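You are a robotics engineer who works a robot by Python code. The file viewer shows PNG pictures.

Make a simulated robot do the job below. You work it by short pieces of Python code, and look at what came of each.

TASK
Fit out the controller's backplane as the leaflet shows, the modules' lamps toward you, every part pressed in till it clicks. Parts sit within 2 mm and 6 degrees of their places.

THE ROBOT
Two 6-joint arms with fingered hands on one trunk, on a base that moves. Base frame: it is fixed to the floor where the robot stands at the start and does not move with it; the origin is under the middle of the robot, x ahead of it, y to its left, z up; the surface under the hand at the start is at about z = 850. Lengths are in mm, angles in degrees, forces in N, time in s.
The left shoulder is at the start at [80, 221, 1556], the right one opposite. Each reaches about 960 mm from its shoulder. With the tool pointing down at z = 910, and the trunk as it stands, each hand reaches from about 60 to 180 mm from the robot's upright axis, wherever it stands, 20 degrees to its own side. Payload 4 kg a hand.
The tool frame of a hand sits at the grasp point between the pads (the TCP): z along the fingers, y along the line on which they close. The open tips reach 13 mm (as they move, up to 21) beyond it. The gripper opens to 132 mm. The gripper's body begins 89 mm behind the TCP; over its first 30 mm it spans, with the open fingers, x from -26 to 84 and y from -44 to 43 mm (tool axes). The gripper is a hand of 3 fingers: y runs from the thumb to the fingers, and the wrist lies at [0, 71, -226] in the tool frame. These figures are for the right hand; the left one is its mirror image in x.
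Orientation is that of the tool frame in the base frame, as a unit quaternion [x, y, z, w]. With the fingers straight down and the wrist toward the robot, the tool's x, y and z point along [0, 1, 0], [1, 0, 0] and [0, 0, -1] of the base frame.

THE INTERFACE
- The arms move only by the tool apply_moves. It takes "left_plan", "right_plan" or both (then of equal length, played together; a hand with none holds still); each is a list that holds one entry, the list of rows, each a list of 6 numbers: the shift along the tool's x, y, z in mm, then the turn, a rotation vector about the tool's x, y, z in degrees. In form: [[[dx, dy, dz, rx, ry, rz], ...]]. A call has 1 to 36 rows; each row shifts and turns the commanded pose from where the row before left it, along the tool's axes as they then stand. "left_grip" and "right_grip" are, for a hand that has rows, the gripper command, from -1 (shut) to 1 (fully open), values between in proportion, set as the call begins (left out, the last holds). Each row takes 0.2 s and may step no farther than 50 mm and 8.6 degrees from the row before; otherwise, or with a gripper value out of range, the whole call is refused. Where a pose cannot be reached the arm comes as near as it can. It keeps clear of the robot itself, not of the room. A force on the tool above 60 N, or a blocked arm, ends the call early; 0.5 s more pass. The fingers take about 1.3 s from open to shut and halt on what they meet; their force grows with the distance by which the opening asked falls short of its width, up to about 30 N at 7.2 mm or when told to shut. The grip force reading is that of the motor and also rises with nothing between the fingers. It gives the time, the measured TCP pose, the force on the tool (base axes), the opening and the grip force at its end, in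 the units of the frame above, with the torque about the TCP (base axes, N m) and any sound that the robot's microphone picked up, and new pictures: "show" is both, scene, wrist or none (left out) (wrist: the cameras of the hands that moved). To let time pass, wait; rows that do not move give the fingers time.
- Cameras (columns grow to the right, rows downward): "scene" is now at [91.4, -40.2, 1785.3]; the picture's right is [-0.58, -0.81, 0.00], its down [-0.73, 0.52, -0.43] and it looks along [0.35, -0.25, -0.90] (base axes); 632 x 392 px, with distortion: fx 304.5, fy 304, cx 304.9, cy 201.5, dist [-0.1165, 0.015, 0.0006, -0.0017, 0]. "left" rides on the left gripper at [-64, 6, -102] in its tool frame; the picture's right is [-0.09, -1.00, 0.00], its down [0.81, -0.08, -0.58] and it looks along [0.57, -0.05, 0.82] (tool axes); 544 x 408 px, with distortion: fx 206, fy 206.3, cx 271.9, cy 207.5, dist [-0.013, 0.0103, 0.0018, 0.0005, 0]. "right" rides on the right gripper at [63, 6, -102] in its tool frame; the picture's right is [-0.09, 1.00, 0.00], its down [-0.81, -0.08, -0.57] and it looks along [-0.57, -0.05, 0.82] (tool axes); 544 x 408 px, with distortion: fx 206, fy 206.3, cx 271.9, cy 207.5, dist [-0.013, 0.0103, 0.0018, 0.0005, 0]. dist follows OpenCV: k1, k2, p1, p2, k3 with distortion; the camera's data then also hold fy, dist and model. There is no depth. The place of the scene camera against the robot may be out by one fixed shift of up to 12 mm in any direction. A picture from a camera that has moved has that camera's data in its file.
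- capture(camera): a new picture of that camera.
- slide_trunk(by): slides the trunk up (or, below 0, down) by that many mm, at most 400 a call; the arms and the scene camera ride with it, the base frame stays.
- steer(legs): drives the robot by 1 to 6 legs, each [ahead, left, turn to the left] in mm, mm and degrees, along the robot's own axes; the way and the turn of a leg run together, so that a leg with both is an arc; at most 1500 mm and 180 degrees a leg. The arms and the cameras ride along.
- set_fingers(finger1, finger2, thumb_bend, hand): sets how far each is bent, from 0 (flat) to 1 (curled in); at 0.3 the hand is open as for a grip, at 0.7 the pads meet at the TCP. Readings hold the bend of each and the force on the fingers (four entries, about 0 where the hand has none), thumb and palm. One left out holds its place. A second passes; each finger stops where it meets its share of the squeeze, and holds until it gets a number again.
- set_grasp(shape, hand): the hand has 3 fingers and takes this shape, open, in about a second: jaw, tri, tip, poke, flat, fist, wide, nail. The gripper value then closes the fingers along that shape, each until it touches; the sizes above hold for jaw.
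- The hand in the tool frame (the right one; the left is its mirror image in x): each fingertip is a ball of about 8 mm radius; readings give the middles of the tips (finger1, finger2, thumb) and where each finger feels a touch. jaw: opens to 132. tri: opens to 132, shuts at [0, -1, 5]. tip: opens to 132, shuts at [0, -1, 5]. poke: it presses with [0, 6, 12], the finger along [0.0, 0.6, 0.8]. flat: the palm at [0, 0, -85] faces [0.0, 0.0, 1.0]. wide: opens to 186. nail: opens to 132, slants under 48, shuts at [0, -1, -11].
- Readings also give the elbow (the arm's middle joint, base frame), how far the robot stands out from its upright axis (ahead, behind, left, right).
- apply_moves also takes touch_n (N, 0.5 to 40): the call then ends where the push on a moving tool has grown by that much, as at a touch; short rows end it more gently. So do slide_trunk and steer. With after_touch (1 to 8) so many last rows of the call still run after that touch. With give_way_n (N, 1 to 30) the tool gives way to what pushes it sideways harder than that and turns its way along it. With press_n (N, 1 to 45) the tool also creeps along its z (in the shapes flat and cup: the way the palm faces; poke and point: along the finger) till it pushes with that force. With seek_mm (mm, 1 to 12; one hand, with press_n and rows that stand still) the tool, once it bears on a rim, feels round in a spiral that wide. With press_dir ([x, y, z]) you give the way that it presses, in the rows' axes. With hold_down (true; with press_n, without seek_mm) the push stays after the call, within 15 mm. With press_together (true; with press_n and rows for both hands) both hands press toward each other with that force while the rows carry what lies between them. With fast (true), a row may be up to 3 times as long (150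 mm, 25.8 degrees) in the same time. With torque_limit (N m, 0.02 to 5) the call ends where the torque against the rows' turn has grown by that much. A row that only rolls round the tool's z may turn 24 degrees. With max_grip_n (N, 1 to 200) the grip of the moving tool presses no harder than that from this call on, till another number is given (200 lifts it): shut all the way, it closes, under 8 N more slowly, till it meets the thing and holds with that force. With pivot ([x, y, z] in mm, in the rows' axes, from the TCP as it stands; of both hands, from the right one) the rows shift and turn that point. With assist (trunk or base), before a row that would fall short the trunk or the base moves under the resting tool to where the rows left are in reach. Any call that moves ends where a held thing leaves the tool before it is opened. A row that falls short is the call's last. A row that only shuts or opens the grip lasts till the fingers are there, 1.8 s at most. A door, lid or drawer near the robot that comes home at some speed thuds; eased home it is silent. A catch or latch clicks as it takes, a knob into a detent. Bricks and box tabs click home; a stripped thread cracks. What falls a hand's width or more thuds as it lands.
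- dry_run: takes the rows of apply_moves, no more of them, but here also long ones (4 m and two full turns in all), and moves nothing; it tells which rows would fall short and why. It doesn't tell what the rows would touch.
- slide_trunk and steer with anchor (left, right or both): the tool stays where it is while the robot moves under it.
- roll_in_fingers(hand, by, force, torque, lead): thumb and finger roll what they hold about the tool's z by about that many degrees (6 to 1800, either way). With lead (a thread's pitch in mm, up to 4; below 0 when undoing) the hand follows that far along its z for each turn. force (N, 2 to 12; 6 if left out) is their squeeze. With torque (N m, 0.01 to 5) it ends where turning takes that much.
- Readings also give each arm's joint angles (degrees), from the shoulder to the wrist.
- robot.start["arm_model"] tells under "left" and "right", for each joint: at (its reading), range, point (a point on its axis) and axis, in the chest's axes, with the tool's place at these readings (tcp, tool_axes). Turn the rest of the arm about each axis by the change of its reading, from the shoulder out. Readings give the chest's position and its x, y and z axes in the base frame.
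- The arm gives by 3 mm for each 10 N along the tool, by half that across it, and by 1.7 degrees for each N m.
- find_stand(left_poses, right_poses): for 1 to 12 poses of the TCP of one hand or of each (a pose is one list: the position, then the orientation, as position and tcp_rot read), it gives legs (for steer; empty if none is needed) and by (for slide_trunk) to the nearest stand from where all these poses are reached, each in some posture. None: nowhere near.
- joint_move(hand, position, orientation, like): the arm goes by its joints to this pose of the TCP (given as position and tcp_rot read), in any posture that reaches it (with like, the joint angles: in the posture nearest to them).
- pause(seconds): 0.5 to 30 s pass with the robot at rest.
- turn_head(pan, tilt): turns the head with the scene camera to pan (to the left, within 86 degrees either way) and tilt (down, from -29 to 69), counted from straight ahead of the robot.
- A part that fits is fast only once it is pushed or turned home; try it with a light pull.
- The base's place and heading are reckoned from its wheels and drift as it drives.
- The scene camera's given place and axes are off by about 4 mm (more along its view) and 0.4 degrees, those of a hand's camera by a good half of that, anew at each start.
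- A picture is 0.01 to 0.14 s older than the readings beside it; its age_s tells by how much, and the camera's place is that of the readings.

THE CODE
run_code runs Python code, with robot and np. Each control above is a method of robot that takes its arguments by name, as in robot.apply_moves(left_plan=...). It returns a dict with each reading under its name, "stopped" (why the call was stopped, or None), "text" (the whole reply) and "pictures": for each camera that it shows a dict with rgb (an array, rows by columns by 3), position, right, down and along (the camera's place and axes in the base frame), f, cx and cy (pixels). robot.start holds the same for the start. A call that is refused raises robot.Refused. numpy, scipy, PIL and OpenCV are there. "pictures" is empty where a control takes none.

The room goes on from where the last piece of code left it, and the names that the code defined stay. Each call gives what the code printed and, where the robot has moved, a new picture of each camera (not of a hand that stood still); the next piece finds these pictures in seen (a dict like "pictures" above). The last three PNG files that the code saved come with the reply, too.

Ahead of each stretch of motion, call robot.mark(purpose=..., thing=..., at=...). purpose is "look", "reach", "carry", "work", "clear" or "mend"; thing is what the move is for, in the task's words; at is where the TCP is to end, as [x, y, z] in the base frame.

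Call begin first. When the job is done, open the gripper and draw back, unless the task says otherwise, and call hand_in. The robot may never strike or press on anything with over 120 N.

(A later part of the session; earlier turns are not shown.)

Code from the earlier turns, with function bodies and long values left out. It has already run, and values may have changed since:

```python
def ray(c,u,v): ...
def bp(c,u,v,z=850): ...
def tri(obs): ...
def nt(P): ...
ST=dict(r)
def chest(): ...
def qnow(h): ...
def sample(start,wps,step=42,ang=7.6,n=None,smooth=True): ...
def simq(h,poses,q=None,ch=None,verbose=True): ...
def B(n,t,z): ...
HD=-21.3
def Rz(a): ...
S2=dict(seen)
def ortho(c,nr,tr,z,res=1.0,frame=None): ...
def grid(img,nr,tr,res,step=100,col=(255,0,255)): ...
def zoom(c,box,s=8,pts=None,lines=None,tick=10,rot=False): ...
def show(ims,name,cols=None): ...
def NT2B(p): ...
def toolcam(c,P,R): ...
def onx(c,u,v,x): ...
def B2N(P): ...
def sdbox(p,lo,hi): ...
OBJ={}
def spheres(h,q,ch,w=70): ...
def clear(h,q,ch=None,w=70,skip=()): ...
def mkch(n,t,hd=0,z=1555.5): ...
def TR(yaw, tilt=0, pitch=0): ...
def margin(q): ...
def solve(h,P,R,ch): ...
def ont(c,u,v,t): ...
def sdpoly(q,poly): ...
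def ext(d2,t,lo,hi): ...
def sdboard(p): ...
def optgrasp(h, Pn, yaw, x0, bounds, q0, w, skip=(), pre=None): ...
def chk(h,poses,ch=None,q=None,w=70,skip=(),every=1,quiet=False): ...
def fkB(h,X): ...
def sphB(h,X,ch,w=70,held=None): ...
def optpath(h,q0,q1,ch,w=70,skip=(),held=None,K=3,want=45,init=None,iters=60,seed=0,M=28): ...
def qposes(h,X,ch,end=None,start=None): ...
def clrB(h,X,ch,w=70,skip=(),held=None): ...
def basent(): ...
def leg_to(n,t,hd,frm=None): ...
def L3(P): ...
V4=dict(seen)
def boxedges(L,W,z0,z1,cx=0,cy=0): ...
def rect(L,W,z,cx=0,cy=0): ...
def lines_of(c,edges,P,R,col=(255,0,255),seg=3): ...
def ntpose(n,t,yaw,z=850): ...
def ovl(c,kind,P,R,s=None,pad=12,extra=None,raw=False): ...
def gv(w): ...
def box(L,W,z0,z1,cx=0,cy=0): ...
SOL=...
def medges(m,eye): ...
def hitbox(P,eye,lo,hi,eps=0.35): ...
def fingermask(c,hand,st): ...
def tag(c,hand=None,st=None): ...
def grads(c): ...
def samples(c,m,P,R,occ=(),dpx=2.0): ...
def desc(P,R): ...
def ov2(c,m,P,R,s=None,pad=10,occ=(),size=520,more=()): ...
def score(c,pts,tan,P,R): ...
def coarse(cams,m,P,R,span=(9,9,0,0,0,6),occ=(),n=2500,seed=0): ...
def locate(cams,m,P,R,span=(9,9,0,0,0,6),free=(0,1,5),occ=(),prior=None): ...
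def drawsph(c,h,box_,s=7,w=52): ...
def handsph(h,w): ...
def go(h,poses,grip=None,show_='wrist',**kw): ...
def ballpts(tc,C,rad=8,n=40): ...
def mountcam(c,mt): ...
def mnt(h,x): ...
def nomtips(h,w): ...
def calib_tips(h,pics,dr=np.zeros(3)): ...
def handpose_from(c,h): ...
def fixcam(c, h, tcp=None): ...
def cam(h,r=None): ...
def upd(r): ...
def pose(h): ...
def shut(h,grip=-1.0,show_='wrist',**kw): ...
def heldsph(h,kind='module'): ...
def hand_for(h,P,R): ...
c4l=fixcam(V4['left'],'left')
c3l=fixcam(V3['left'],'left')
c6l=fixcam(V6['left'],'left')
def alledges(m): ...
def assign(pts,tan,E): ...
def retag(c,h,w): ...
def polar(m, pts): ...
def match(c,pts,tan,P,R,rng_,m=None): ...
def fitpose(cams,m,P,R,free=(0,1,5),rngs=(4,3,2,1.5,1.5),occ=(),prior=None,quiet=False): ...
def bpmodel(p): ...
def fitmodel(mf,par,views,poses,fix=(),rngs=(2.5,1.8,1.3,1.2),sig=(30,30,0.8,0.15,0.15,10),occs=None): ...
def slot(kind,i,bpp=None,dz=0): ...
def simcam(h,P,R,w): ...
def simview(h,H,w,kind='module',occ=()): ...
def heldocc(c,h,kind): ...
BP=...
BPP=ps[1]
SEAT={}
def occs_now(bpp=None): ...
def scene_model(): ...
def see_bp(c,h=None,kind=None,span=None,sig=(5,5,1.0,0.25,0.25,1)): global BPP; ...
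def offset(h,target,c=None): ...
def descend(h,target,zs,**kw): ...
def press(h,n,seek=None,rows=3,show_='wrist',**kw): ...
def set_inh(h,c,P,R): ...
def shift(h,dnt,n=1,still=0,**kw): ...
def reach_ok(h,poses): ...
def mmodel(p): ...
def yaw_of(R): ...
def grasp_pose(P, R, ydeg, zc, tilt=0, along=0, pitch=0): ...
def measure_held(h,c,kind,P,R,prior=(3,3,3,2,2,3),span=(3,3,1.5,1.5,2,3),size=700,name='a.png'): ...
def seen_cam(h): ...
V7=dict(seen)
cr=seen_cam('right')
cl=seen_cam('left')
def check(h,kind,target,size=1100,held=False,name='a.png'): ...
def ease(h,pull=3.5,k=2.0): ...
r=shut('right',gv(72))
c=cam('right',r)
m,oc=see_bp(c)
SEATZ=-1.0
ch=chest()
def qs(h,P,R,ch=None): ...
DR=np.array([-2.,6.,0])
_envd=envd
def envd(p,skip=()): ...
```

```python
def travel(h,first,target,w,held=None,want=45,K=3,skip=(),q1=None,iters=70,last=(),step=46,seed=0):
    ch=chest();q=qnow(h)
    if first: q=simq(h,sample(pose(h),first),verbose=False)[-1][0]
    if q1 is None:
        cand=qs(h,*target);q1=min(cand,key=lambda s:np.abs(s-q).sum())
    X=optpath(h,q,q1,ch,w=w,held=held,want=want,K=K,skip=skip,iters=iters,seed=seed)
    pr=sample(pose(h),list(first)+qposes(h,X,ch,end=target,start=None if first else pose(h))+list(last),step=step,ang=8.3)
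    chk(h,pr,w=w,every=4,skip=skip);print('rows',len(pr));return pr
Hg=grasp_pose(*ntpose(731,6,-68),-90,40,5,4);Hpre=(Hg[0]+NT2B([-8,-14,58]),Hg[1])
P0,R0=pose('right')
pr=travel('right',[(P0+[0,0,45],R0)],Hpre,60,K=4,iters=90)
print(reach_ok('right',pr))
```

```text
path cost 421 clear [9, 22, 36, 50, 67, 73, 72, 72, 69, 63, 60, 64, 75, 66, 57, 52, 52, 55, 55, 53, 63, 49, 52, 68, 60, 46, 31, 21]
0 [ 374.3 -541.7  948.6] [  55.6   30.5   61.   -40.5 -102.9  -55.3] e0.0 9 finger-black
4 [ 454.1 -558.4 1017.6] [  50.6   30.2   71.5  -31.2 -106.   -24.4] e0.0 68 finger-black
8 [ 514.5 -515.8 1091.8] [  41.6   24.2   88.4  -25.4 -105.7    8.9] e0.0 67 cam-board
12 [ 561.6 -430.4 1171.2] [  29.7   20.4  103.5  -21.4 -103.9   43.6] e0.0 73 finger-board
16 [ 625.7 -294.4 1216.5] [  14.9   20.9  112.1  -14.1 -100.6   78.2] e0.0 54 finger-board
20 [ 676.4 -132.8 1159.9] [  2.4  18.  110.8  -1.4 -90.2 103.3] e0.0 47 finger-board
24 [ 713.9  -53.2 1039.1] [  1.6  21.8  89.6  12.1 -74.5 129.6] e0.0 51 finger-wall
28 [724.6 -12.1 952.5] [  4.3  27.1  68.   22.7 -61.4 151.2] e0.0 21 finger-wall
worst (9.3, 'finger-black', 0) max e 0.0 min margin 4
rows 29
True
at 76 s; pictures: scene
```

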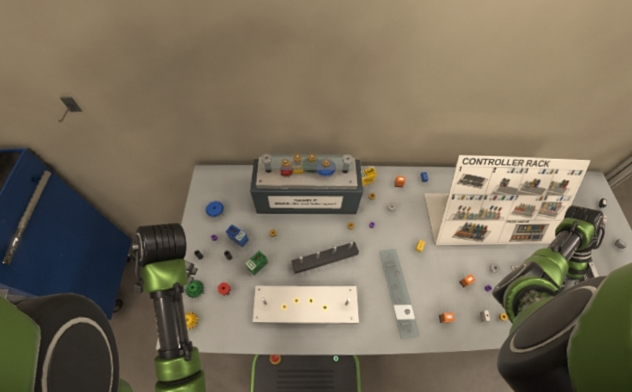

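```python
def travel(h,first,target,w,held=None,want=45,K=3,skip=(),q1=None,iters=70,last=(),step=46,seed=0,init=None,every=4):
    ch=chest();q=qnow(h)
    if first: q=simq(h,sample(pose(h),first),verbose=False)[-1][0]
    if q1 is None:
        cand=qs(h,*target);q1=min(cand,key=lambda s:np.abs(s-q).sum())
    if init is not None: K=len(init)
    X=optpath(h,q,q1,ch,w=w,held=held,want=want,K=K,skip=skip,iters=iters,seed=seed,init=init)
    pr=sample(pose(h),list(first)+qposes(h,X,ch,end=target,start=None if first else pose(h))+list(last),step=step,ang=8.3)
    chk(h,pr,w=w,every=every,skip=skip);print('rows',len(pr));return pr
Hpre=(Hg[0]+NT2B([-12,-14,58]),Hg[1])
prA=pr
pr=travel('right',[(P0+[0,0,48],R0)],Hpre,72,iters=90,init=[[48,15,90,-28,-102,-15],[33,-3,108,-12,-92,28],[15,-8,112,0,-78,72],[5,5,98,12,-66,112]],want=40)
print(reach_ok('right',pr))
```

```text
path cost 336 clear [15, 23, 36, 47, 57, 65, 74, 82, 80, 79, 77, 76, 74, 64, 56, 47, 45, 54, 54, 46, 42, 48, 63, 56, 49, 41, 37, 23]
0 [ 374.3 -541.7  948.9] [  55.6   30.5   61.   -40.5 -103.   -55.4] e0.0 13 finger-black
4 [ 434.9 -482.9 1012.3] [  43.6   15.3   89.9  -41.2 -105.9  -26.9] e0.0 61 finger-grey
8 [ 463.9 -374.6 1015.3] [  32.8   -0.5  107.8  -26.3 -100.1    9.2] e0.0 78 finger-board
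12 [ 493.5 -234.9 1011.6] [ 15.1 -11.7 117.7 -11.9 -88.7  50. ] e0.0 54 finger-board
16 [ 527.7 -154.7 1010.4] [  6.8 -10.1 118.7   0.5 -80.8  82.6] e0.0 56 finger-board
20 [ 580.8 -102.9 1000.8] [  6.7  -1.6 112.1  13.5 -75.1 109.5] e0.0 46 finger-board
24 [670.7 -46.2 970.9] [  5.9  14.7  89.   21.6 -67.2 137.2] e0.0 44 finger-sample
26 [720.6 -12.1 952.5] [  4.3  26.3  69.1  22.6 -61.8 151.3] e0.0 23 finger-wall
worst (13.2, 'finger-black', 0) max e 0.0 min margin 4
rows 27
True
at 76 s; pictures: scene
```

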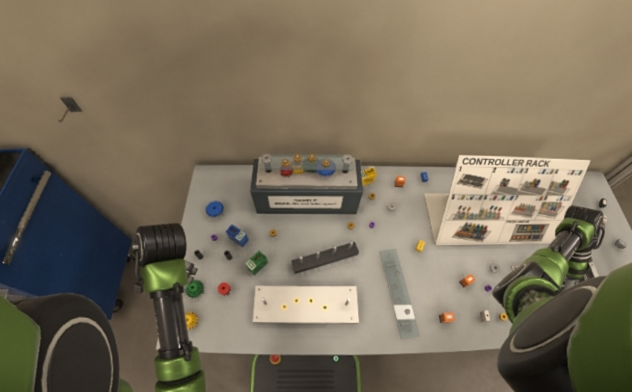

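```python
robot.mark(purpose='reach',thing='yellow module',at=L3(Hg[0]))
r=go('right',pr);c=cam('right',r)
Py,Ry_=locate([c],'module',*ntpose(731,6,-68),span=(8,8,0,0,0,5))
show([ov2(c,'module',Py,Ry_,size=600),zoom(c,(120,120,420,380),3,tick=20)],'a.png')
```

```text
t 82.3 stopped: None
right pos [ 666.3 -271.   949.6] F [ 0.4 -0.1  0. ] w 70.8 gf 0.1 q [  4.2  25.6  70.3  22.4 -62.  151.6]
  > right joints allow a turn about the tool's z of: [10.0, -90.0]
  nt [719.8 -10.3 949.7] err [-0.9  1.8 -2.8] rot err [-0.12, 0.25, 0.01]
fit d [-0.09, -0.01, 0.31] sd [0.11, 0.09, 0.29] n 321 med|res| 0.18
   nt [731.46, 2.35, 850.0] yaw -66.7 tilt(n,t) [0.0, 0.0]
at 82 s; pictures: scene, right, a.png
```

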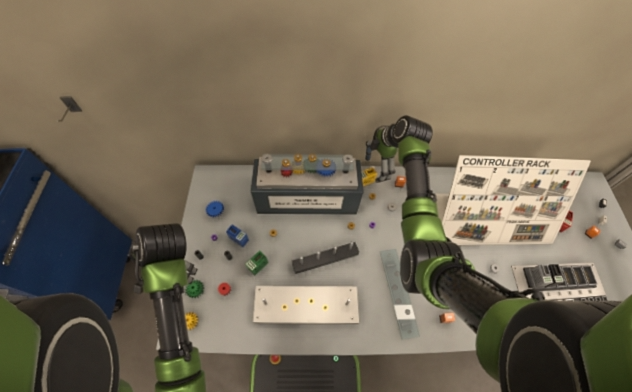

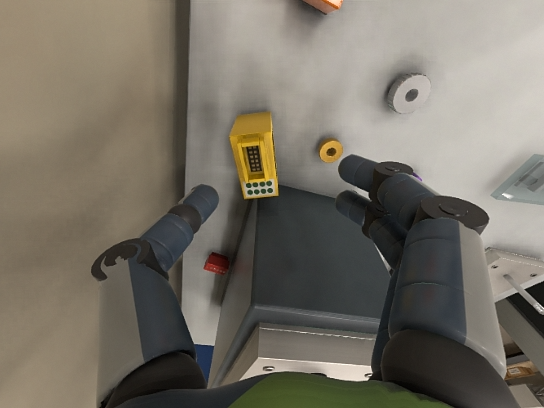

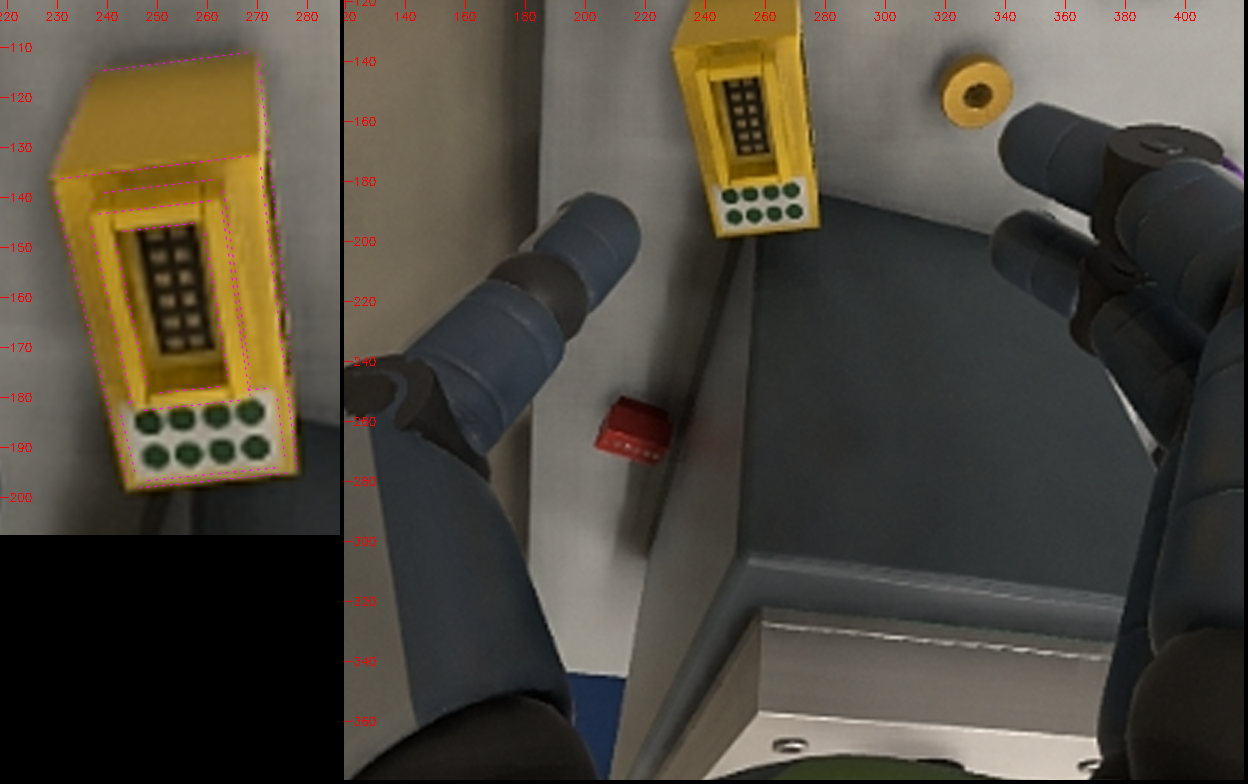

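```python
c12=c
print('box back foot',[nt(bp(c,*uv)) for uv in [(251,199),(236,252),(221.5,305)]])
print('box side foot',[nt(bp(c,*uv)) for uv in [(280,185),(333,197)]])
print('table edge',[nt(bp(c,*uv)) for uv in [(190,0),(186,170),(182,300),(192,343.5)]])
print('plug',[nt(bp(c,*uv,z)) for uv,z in [((203.5,268.5),872),((224,274),872),((228.5,266),872),((207,261),872),((212,252.5),857),((229,257),857)]])
print('wall foot',[nt(bp(cl,*uv,0)) for uv in [(342,164),(380,159),(422,153.5)]])
def onn(c,u,v,n):
    d=B2N(ray(c,u,v));o=B2N(np.array(c['position']));return o+d*(n-o[0])/d[0]
print('box top corner',ont(c,254,305,43),'plate corners',ont(c,259.5,322,56),ont(c,259.5,357,56))
show([zoom(c,(195,240,240,285),16),zoom(cl,(325,135,440,185),8)],'a.png')
print(nt(np.array(c['position'])))
```

```text
box back foot [array([722.5,  73. , 850. ]), array([721.4, 178.6, 850. ]), array([718.7, 359.1, 850. ])]
box side foot [array([695.2,  44.1, 850. ]), array([628.5,  42.5, 850. ])]
table edge [array([800.3, -81.1, 850. ]), array([798.7,  53.9, 850. ]), array([797.1, 358.2, 850. ]), array([765.8, 611.8, 850. ])]
plug [array([762.8, 200.9, 872. ]), array([731.9, 207.3, 872. ]), array([728.6, 184.7, 872. ]), array([759.6, 180.9, 872. ]), array([755.8, 180.2, 857. ]), array([730.2, 184.1, 857. ])]
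wall foot [array([828.3, 864.2,   0. ]), array([ 831.6, 1075.4,    0. ]), array([ 835.2, 1301.4,    0. ])]
box top corner [718.3  43.  989.6] plate corners [711.4  56.  993.6] [ 710.8   56.  1012. ]
[ 744.6  -79.1 1046.7]
at 82 s; pictures: a.png
```

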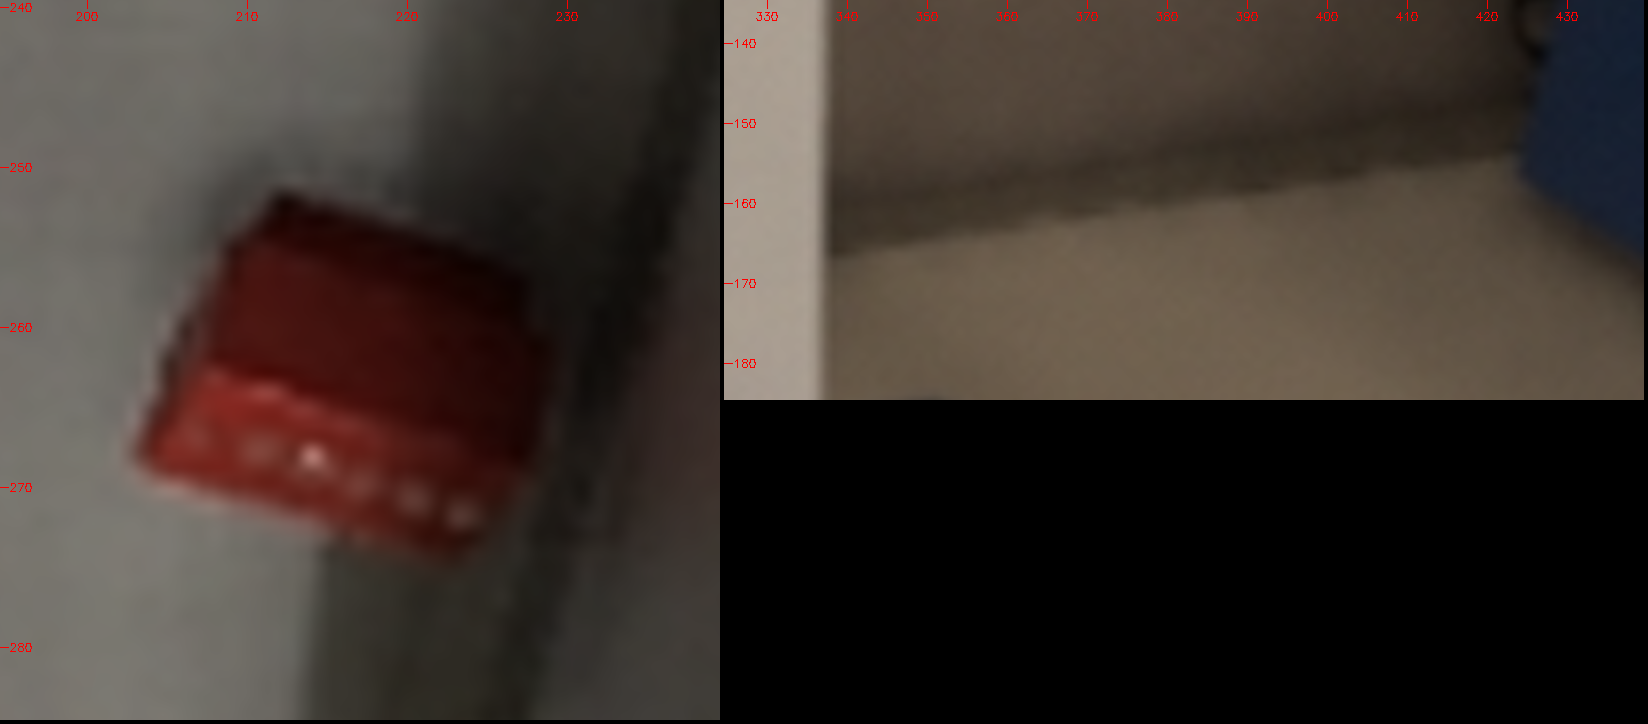

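```python
sc_now=seen['scene']
show([zoom(V4['scene'],(0,25,40,65),12),zoom(sc_now,(50,88,90,128),12),zoom(V7['scene'],(50,88,90,128),12)],'a.png')
nr=(205,510);tr=(-115,-5);res=0.3
show([grid(ortho(cc,nr,tr,860,res),nr,tr,res,20) for cc in (c4l,c3l,fixcam(S2['right'],'right'),cr)],'b.png')
show([zoom(c6l,(400,200,520,290),7),zoom(cr,(320,0,410,105),7)],'c.png')
```

```text
at 82 s; pictures: a.png, b.png, c.png
```

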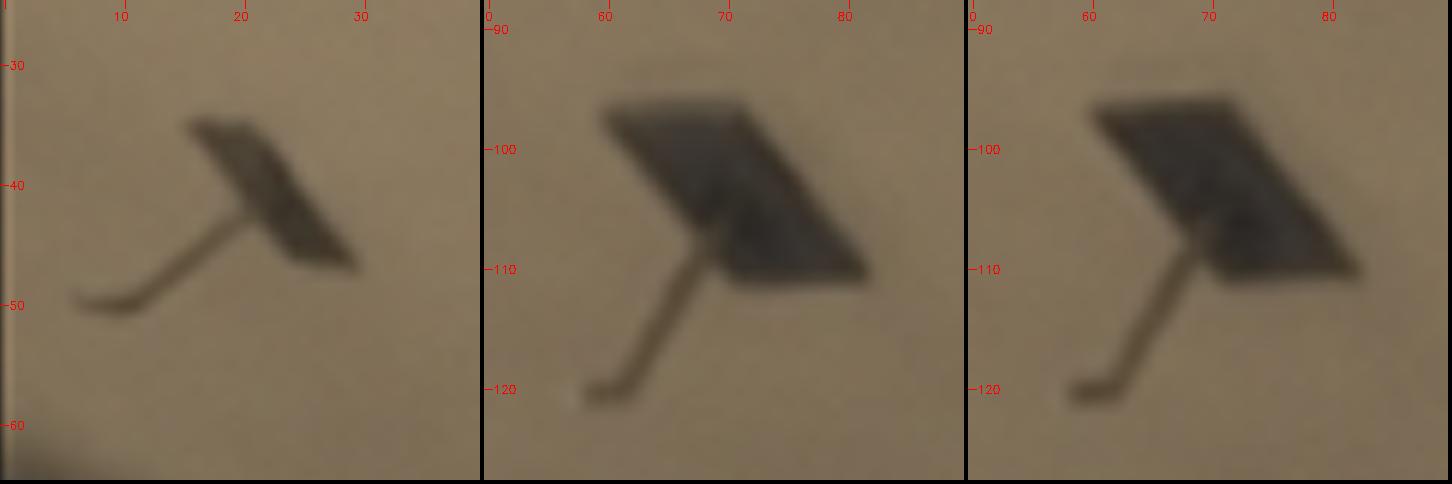

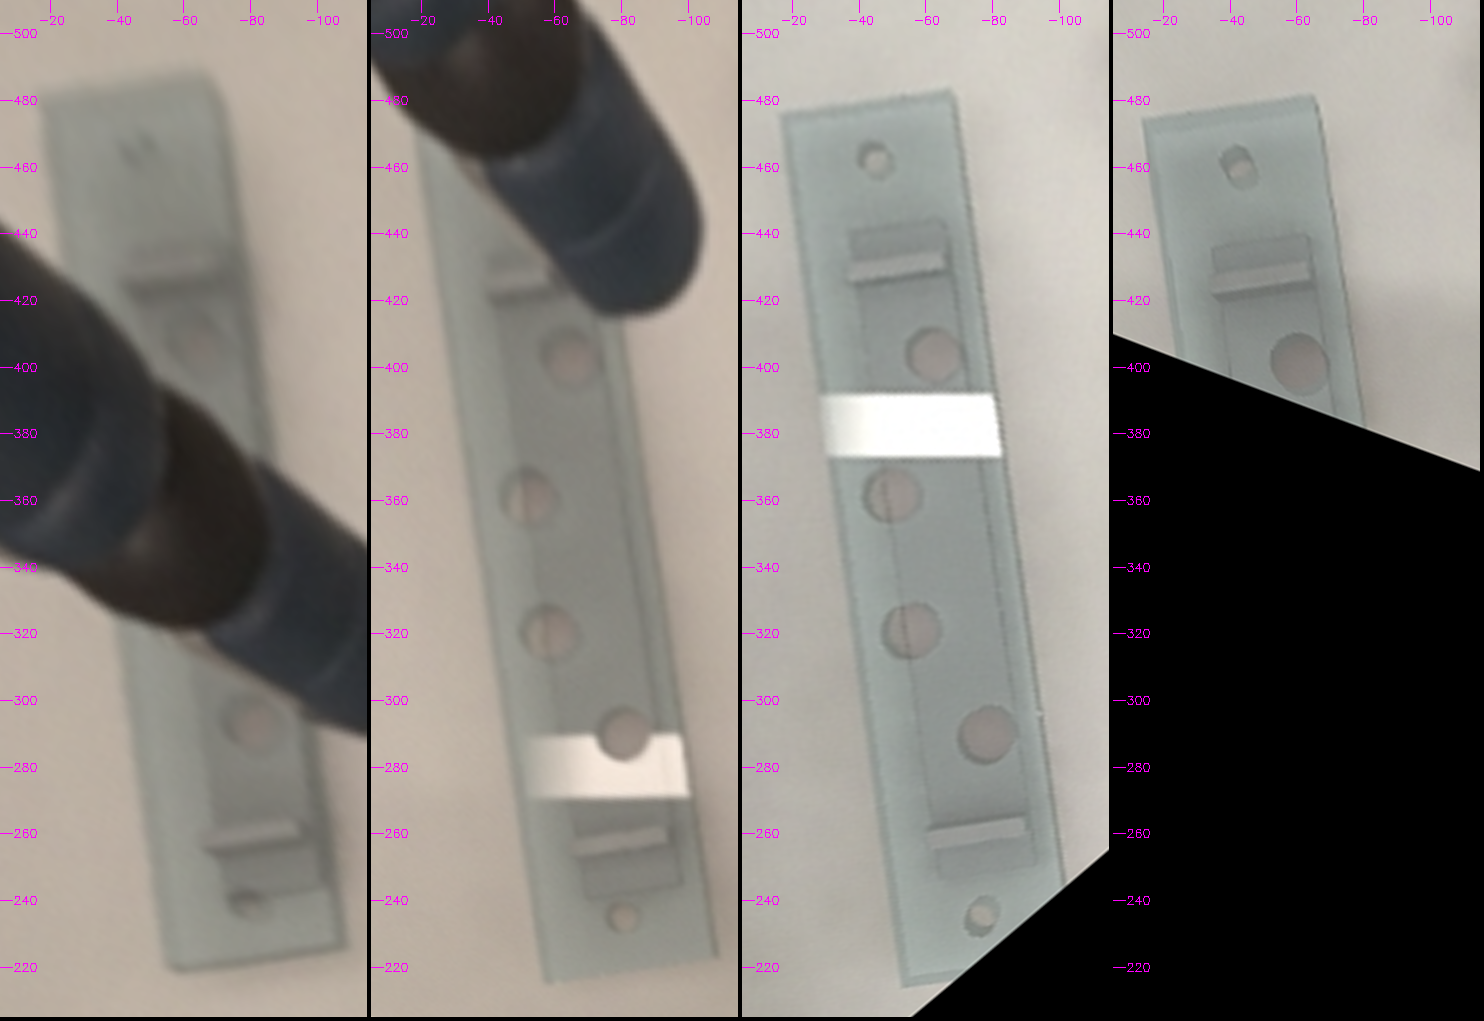

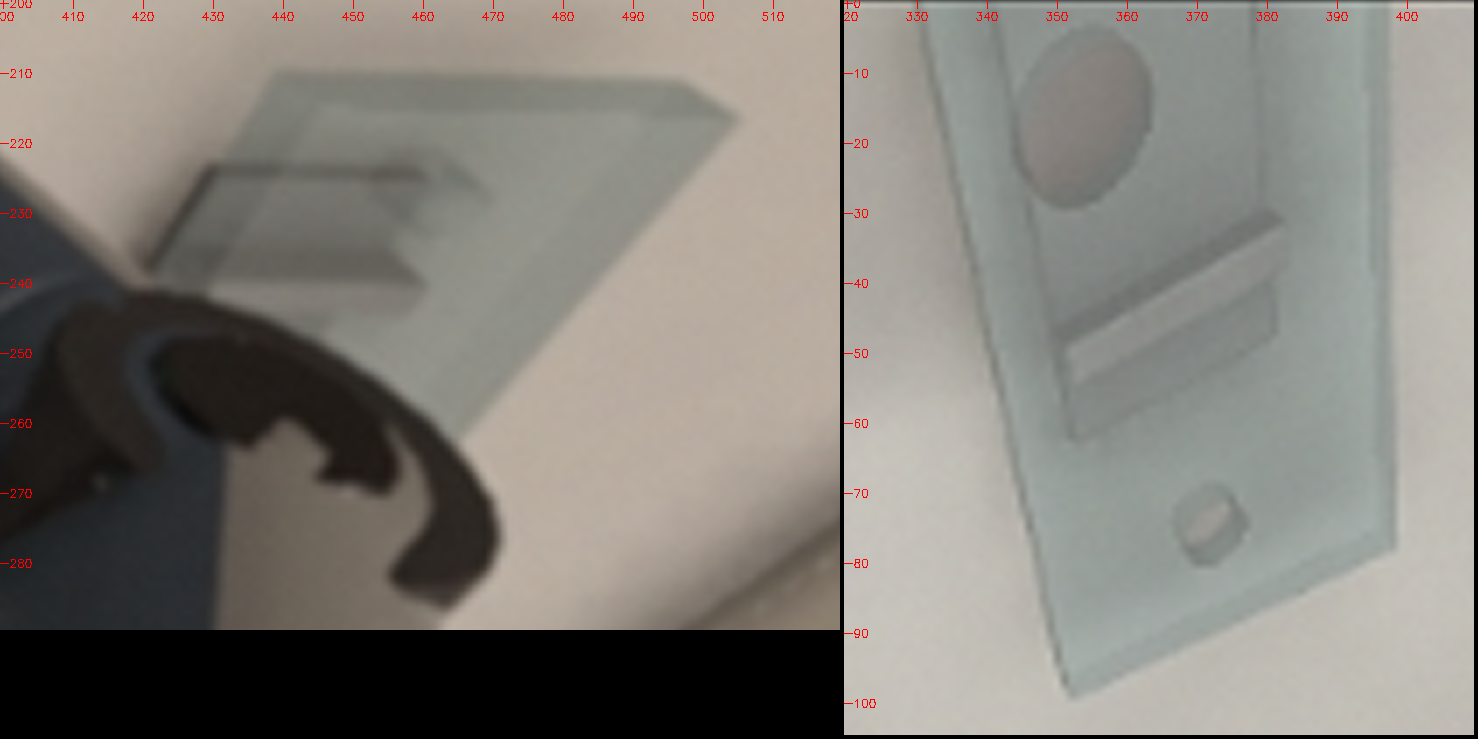

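```python
for a,b in [((15,34.5),(59,96.5)),((20.3,34.8),(71.3,96)),((29.7,47),(82.2,111)),((23.7,46.3),(70.5,111.5))]:
    P,e=tri([(V4['scene'],*a),(sc_now,*b)]);print(nt(P),e)
print('table far edge, scene C',[nt(bp(sc_now,*uv)) for uv in [(197.5,164.5),(245,165),(430,167),(600,171)]])
print('table near edge',[nt(bp(sc_now,*uv)) for uv in [(220,353.5),(400,354)]])
print('left cam',[nt(bp(cl,*uv)) for uv in [(335,314),(228,322)]])
for v_ in (160,166): print([nt(bp(cl,u,v_+dv,0)) for u,dv in [(338,0.3),(380,-5.5),(424,-12.5)]])
print('scene wall foot',[nt(bp(sc_now,*uv,0)) for uv in [(140,220),(170,221)]])
show([zoom(sc_now,(90,150,260,260),7)],'a.png')
```

```text
[ 825.1  939.9 1178.4] [0.3258278896755701, 0.4788096360451118]
[ 821.9  893.9 1181.6] [0.689462859281604, 1.0027774215482372]
[ 825.3  899.4 1117.3] [0.6397591130843705, 0.9178034197642007]
[ 823.3  939.5 1118.7] [0.4563006816397582, 0.6599004255044978]
table far edge, scene C [array([809., 600., 850.]), array([806.5, 423.4, 850. ]), array([ 805.9, -254.7,  850. ]), array([  811.1, -1009.9,   850. ])]
table near edge [array([182.1, 428.5, 850. ]), array([183. , -55.5, 850. ])]
left cam [array([802.9, 615.3, 850. ]), array([799.5, 351.4, 850. ])]
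[array([801.9, 841.2,   0. ]), array([ 804.3, 1071.8,    0. ]), array([ 801.3, 1303.6,    0. ])]
[array([839. , 841.9,   0. ]), array([ 840.9, 1076.6,    0. ]), array([ 837. , 1312.4,    0. ])]
scene wall foot [array([ 995.8, 1289.5,   -0. ]), array([ 991.7, 1081.3,    0. ])]
at 82 s; pictures: a.png
```

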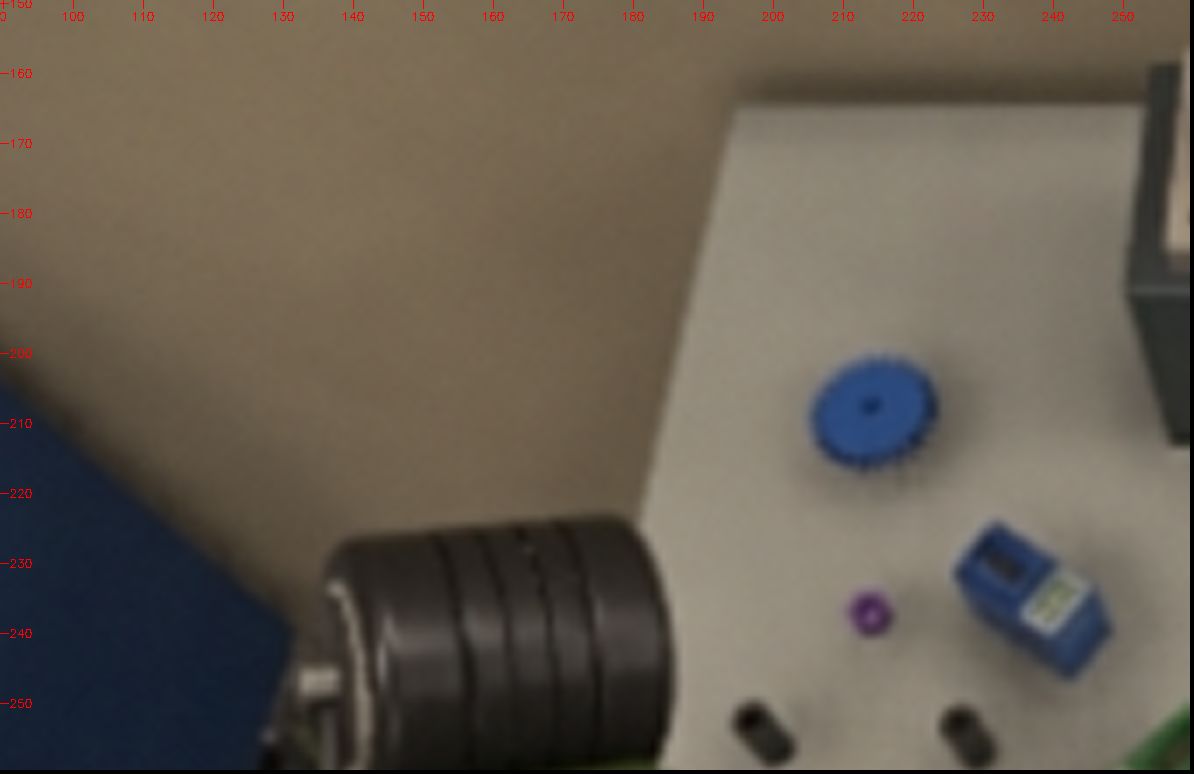

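```python
Hg=grasp_pose(Py,Ry_,-90,40,5,4)
pr=sample(pose('right'),[(Hg[0]+NT2B([0,-2,32]),Hg[1]),Hg],step=16);chk('right',pr,w=50,skip=('yellow',))
robot.mark(purpose='reach',thing='yellow module',at=L3(Hg[0]))
r=go('right',pr,grip=50);c=cam('right',r)
Py,Ry_=fitpose([c],'module',Py,Ry_,free=(0,1,2,5),rngs=(3,2,1.5,1.2));Ph,Rh=c['tcp'];print(desc(Py,Ry_),'centre in tool',Rh.T@(Py+[0,0,40]-Ph))
c13=c
r=shut('right');c=cam('right',r)
P,R=measure_held('right',c,'module',Py,Ry_)
```

```text
0 [728.9  -6.1 938.5] [  3.9  28.1  63.9  23.5 -58.8 149.6] e0.0 18 finger-wall
1 [733.2  -3.5 924.6] [  3.7  29.2  59.7  24.7 -56.1 147.5] e0.0 14 finger-wall
2 [733.4  -2.6 909.5] [  3.6  29.7  56.4  25.5 -53.4 146.2] e0.0 14 finger-wall
3 [733.2  -1.7 894.5] [  3.5  30.4  52.8  26.4 -50.7 144.6] e0.0 14 finger-wall
worst (14.0, 'finger-wall', 2) max e 0.0 min margin 16
t 84.4 stopped: None
right pos [ 683.2 -269.1  893.5] F [ 0.8  1.2 -0.1] w 49.5 gf 0.0 q [  3.6  29.5  54.7  26.2 -51.4 144.8]
  > right joints allow a turn about the tool's z of: [10.0, -50.0]
  nt [733.8  -2.6 893.8] err [ 0.6 -0.9 -0.7] rot err [-0.2, -0.17, 0.16]
fit d [-0.7, -0.63, 0.88, -0.85] sd [0.19, 0.06, 0.26, 0.21] n 357 med|res| 0.19
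nt [730.6, 2.75, 850.88] yaw -67.5 tilt(n,t) [0.0, 0.0] centre in tool [-5.9  0.8  3.4]
t 86.0 stopped: None
right pos [ 683.  -269.1  893. ] F [0.  0.4 0.3] w 25.7 gf 29.8 q [  3.6  29.5  54.7  26.1 -51.4 144.8]
  > right joints allow a turn about the tool's z of: [10.0, -50.0]
  tips [[11.8, 22.7, 4.9], [-12.0, 21.7, 5.0], [-0.1, -17.9, 2.5]] ff [15.6, 15.5, 0.0, 0.1, 31.1, 0.0] T [-0.01, -0.01, -0.03] nt [733.6  -2.7 893.3]
fit d [0.02, 1.89, -0.17, 1.76, -0.11, -1.14] sd [0.21, 0.22, 0.27, 0.25, 0.17, 0.2] n 366 med|res| 0.18
   nt [731.48, 2.94, 851.9] yaw -67.6 tilt(n,t) [-2.8, -1.4]
  inh [-2.5 -0.3 41.7]
at 86 s; pictures: scene, right, a.png
```

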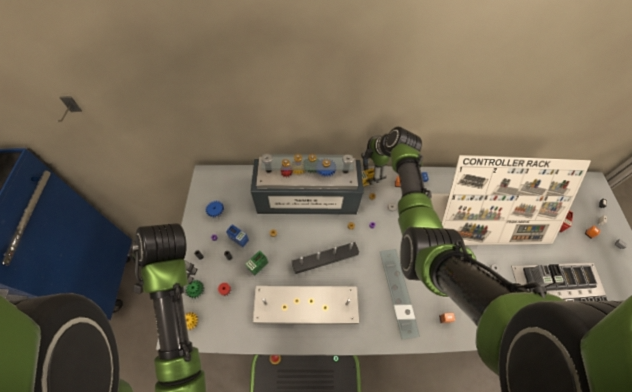

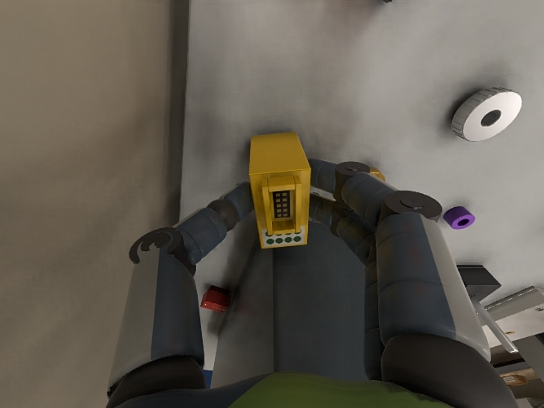

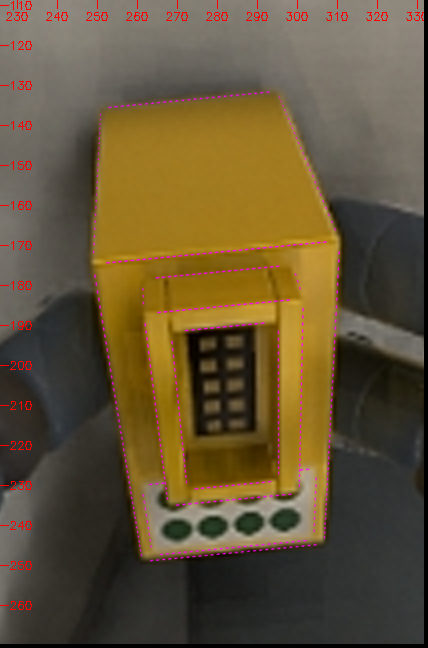

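```python
del OBJ['yellow'];P0,R0=pose('right')
SP=ntpose(548,-85,2);Hs=hand_for('right',*SP);Hs1=(Hs[0]+[0,0,14],Hs[1])
wp=[(P0+NT2B([-4,-8,32]),R0),hand_for('right',*ntpose(680,-42,-50,888)),hand_for('right',*ntpose(590,-70,-14,886)),Hs1]
pr=sample(pose('right'),wp,step=36);chk('right',pr,w=28,every=2)
print([round(float(v)) for v in clrB('right',np.array([o[0] for o in simq('right',pr,verbose=False)]),chest(),28,held=heldsph('right'))[0]])
if reach_ok('right',pr):
    robot.mark(purpose='carry',thing='yellow module',at=L3(Hs[0]))
    r=go('right',pr);c=cam('right',r);o=heldocc(c,'right','module');P,R=measure_held('right',c,'module',o[1],o[2],span=None,name=None)
    Hs=hand_for('right',*SP)
    r=go('right',[(Hs[0]+[0,0,z],Hs[1]) for z in (10,6,3,1,-1,-3)],touch_n=3)
```

```text
0 [729.9 -10.3 925. ] [  4.4  28.5  61.   24.9 -56.8 146.9] e0.0 21 finger-wall
2 [696.4 -39.4 929.2] [  8.1  26.4  65.6  30.5 -68.8 131.7] e0.0 45 finger-sample
4 [660.1 -53.5 929.2] [ 10.6  23.1  70.8  34.4 -79.6 118.7] e0.0 31 wrist-board
6 [626.  -61.7 928.5] [ 12.3  20.2  75.1  36.8 -89.9 106.7] e0.0 26 wrist-board
8 [591.  -71.  926.6] [  13.8   17.2   79.1   37.4 -100.1   95. ] e0.0 31 wrist-board
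10 [553.8 -82.8 905.3] [  15.4   14.    80.1   35.4 -107.5   80.7] e0.0 34 wrist-board
worst (21.3, 'finger-wall', 0) max e 0.0 min margin 2
[17, 23, 18, 19, 17, 10, 9, 9, 11, 18, 8]
t 88.8 stopped: None
right pos [ 487.9 -280.8  905. ] F [-0.2 -0.4 -1.3] w 25.7 gf 29.8 q [  15.6   13.8   80.8   35.7 -107.9   81. ]
  > right joints allow a turn about the tool's z of: [90.0, -10.0]
  nt [555.4 -84.1 905.2] err [ 1.7 -1.4 -0.2] rot err [0.17, -0.05, -0.1]
fit d [0.18, -0.06, 0.13, -0.18, -0.05, 0.04] sd [0.2, 0.21, 0.23, 0.23, 0.16, 0.2] n 368 med|res| 0.14
   nt [549.9, -86.3, 863.93] yaw 1.9 tilt(n,t) [-0.1, 0.0]
  inh [-2.3 -0.2 41.6]
t 90.7 stopped: stopped in row 6 (right hand): the force on the tool changed by as much as was asked; the commanded pose now lies on the row's line, as far along as the tool got
right pos [ 486.3 -277.6  893.4] F [-0.3  0.9 -0.3] w 25.7 gf 29.8 q [  15.4   13.5   79.    35.3 -106.2   80. ]
  > right joints allow a turn about the tool's z of: [90.0, -10.0]
  > stopped in row 6 (right hand): the force on the tool changed by as much as was asked; the commanded pose now lies on the row's line, as far along as the tool got
  nt [553.2 -81.9 893.8] err [-0.4  1.   5.5] rot err [0.07, 0.04, -0.07]
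at 91 s; pictures: scene, right
```

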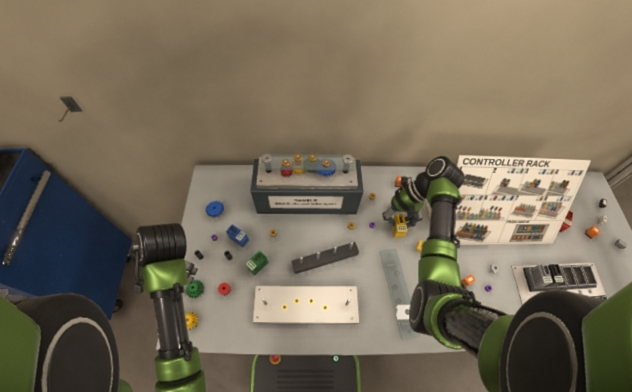

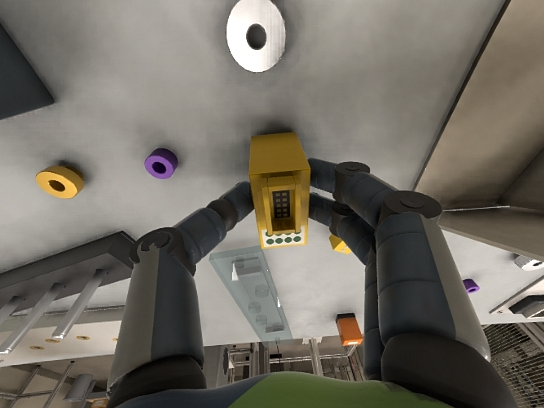

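```python
c=cam('right',r);o=heldocc(c,'right','module');Py,Ry_=o[1].copy(),Rz(yaw_of(o[2])+HD);Py[2]=851;print(desc(Py,Ry_))
print('board corner',nt(bp(c,413,220)),nt(bp(c,505,0)))
Hg=grasp_pose(Py,Ry_,180,38,0)
wp=[(Hg[0]+[0,0,8],TR(-130,0)),(Hg[0]+[0,0,3],Hg[1])]
pr=sample(pose('right'),wp,ang=8.2);OBJ['yellow']=(*nt(Py)[:2],2,56,30,60)
chk('right',pr,w=90);chk('right',pr,w=90,skip=('yellow',),quiet=True)
print(reach_ok('right',pr))
```

```text
nt [547.56, -83.97, 851.0] yaw 1.9 tilt(n,t) [0.0, 0.0]
board corner [ 480.3 -219.2  850. ] [ 633.9 -202.3  850. ]
0 [551.7 -82.4 895.8] [  16.3   12.2   80.9   36.8 -102.1   85.4] e0.0 20 finger-purple1
1 [550.4 -82.9 897.5] [ 17.   10.2  83.8  37.8 -98.   91. ] e0.0 22 finger-pyellow
2 [549.2 -83.4 898.8] [ 17.5   8.1  86.6  38.3 -93.5  96.5] e0.0 20 finger-pyellow
3 [548.2 -83.7 899.8] [ 17.8   6.1  89.1  38.3 -88.8 101.9] e0.0 18 finger-yellow
4 [547.7 -83.9 900.4] [ 17.9   4.2  91.5  37.7 -83.8 107.5] e0.0 16 finger-yellow
5 [547.6 -84.  900.5] [ 17.6   2.5  93.4  36.3 -78.8 113.6] e0.0 14 finger-yellow
6 [547.6 -84.  900.3] [ 16.9   1.2  94.8  33.8 -74.2 120.6] e0.0 13 finger-yellow
7 [547.6 -84.  900. ] [ 16.1   0.1  96.   30.5 -69.8 128.2] e0.0 12 finger-yellow
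8 [547.6 -84.  899.3] [ 15.1  -0.9  97.   26.5 -65.7 136.3] e0.0 13 finger-yellow
9 [547.6 -84.  898.4] [ 13.9  -1.7  97.7  21.7 -62.  145.2] e0.0 14 finger-yellow
10 [547.6 -84.  897.1] [ 12.6  -2.3  98.2  16.  -59.  154.7] e0.0 15 finger-yellow
11 [547.6 -84.  895.5] [ 11.2  -2.8  98.4   9.6 -56.8 165. ] e0.0 14 finger-knob1
worst (12.3, 'finger-yellow', 7) max e 0.0 min margin 1
worst (14.1, 'finger-knob1', 11) max e 0.0 min margin 1
True
at 91 s; pictures: scene
```

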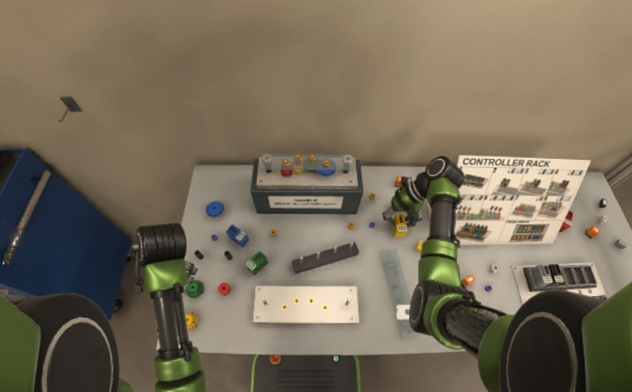

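```python
robot.mark(purpose='reach',thing='yellow module',at=L3(Hg[0]))
r=shut('right',gv(88),show_='none')
pr=sample(pose('right'),[(Hg[0]+[0,0,8],TR(-130,0)),Hg],ang=8.2)
r=go('right',pr);c=cam('right',r)
Py,Ry_=locate([c],'module',Py,Ry_,span=(4,4,1.5,0,0,3),free=(0,1,2,5));Ph,Rh=c['tcp'];print('centre in tool',Rh.T@(Py+[0,0,38]-Ph),'yaw diff',yaw_of(Ry_)-(np.degrees(np.arctan2(Rh[1,1],Rh[0,1]))-HD+180))
```

```text
t 92.2 stopped: None
right pos [ 486.2 -277.5  893.5] F [-0.5  0.4 -1. ] w 87.9 gf 0.1 q [  15.4   13.5   79.    35.3 -106.1   80. ]
  > right joints allow a turn about the tool's z of: [90.0, -10.0]
  tips [[12.2, 52.5, 5.4], [-11.7, 51.5, 6.0], [-0.1, -53.5, 4.1]] ff [0.0, 0.1, 0.0, 0.0, 0.1, 0.0] T [-0.01, 0.0, 0.0] nt [553.8 -81.9 893.5]
t 95.7 stopped: None
right pos [ 479.6 -277.7  891.4] F [-0.3  0.   0.3] w 88.2 gf 0.0 q [ 11.2  -3.2  98.4   9.8 -56.2 164.8]
  > right joints allow a turn about the tool's z of: [0.0, -110.0]
  nt [547.6 -84.2 891.3] err [ 0.  -0.3 -1.2] rot err [0.02, -0.02, -0.03]
fit d [0.2, 0.07, -0.11, -0.08] sd [0.06, 0.13, 0.18, 0.23] n 419 med|res| 0.19
   nt [547.45, -83.8, 851.01] yaw 1.9 tilt(n,t) [0.0, 0.0]
centre in tool [-0.4  0.1  2.3] yaw diff -359.9693809064227
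at 96 s; pictures: scene, right
```

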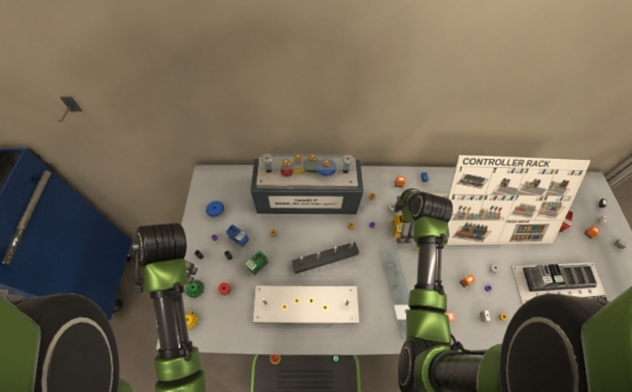

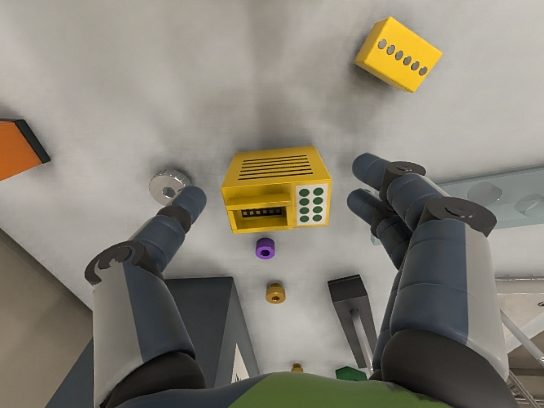

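```python
cY=c
r=shut('right');c=cam('right',r);P,R=measure_held('right',c,'module',Py,Ry_,name=None);del OBJ['yellow']
P0,R0=pose('right');Ha=hand_for('right',*slot('m',3,dz=76))
pr=travel('right',[(P0+NT2B([-4,0,40]),R0)],Ha,52,held=heldsph('right'),want=30,every=2,step=44)
if reach_ok('right',pr):
    robot.mark(purpose='carry',thing='yellow module',at=L3(hand_for('right',*slot('m',3))[0]))
    r=go('right',pr);c=check('right','module',lambda:slot('m',3),held=True)
```

```text
t 97.9 stopped: None
right pos [ 480.  -277.8  890.5] F [ 0.5 -0.1  0.8] w 50.6 gf 30.4 q [ 11.3  -3.4  98.5   9.9 -56.1 164.7]
  > right joints allow a turn about the tool's z of: [0.0, -110.0]
  tips [[12.2, 34.8, 4.1], [-12.3, 35.0, 5.2], [0.0, -31.3, 3.1]] ff [14.8, 15.3, 0.0, 0.0, 30.1, 0.0] T [-0.02, 0.0, -0.01] nt [547.3 -84.2 890.6]
fit d [0.12, -0.05, -0.48, -0.43, -0.27, -0.49] sd [0.23, 0.14, 0.2, 0.15, 0.28, 0.25] n 425 med|res| 0.18
   nt [546.55, -83.67, 852.35] yaw 1.9 tilt(n,t) [-1.5, -0.5]
  inh [-0.6  0.8 38.3]
path cost 134 clear [36, 39, 35, 39, 39, 35, 32, 34, 39, 43, 46, 49, 52, 57, 62, 70, 78, 78, 71, 70, 71, 71, 67, 59, 49, 38, 27, 19]
0 [543.1 -84.4 931.3] [ 11.4  -3.2 104.8   9.3 -62.8 165.8] e0.0 49 cam-board
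2 [ 498.8 -145.5  963.4] [ 22.6  -3.7 111.5  15.3 -75.3 155.9] e0.0 44 finger-board
4 [ 465.8 -218.   980.1] [ 34.1  -0.7 111.6  18.7 -84.  147.2] e0.0 41 finger-board
6 [ 452.6 -299.   983.6] [ 43.3   6.1 104.5  19.6 -87.2 141.4] e0.0 52 finger-board
8 [ 441.6 -378.2 1002. ] [ 51.3  14.2  97.1  21.8 -90.2 136. ] e0.0 71 finger-board
10 [ 425.7 -453.6 1030.6] [ 58.7  22.6  89.5  25.9 -93.  129.9] e0.0 99 finger-grey
12 [ 402.8 -530.5 1035.2] [ 66.   30.8  76.7  31.3 -91.2 120.1] e0.0 99 finger-black
14 [ 377.1 -583.6  979.9] [ 71.7  36.2  57.7  36.5 -81.6 106.9] e0.0 43 finger-black
worst (32.3, 'finger-board', 3) max e 0.0 min margin 0
rows 15
t 102.3 stopped: None
right pos [ 138.  -682.   981.8] F [ 1.6 -0.4 -1.2] w 50.3 gf 30.6 q [ 71.9  35.7  59.4  36.5 -82.4 107.3]
  > right joints allow a turn about the tool's z of: [60.0, -50.0]
  nt [ 377.  -585.1  981.6] err [-0.1 -1.5  1.7] rot err [-0.23, 0.16, -0.08]
fit d [0.21, -0.42, -0.16, -0.46, -0.09, 0.06] sd [0.19, 0.14, 0.19, 0.15, 0.24, 0.23] n 428 med|res| 0.14
  inh [-0.1  0.6 38.4]
fit d [-0.03, -0.02, -0.35, -0.04, 0.04, -0.01] sd [0.06, 0.06, 0.19, 0.15, 0.12, 0.04] n 1320 med|res| 0.10
  bp nt [375.54, -603.17, 850.15] yaw 0.3 tilt(n,t) [0.0, 0.0]
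  part - seat: d [-0.21, -2.2, 77.97] rot [-0.51, 0.05, 0.01]
  seen part - seat: [-0.21, -2.2, 77.97] [-0.51, 0.05, 0.01]
at 102 s; pictures: scene, right, a.png
```

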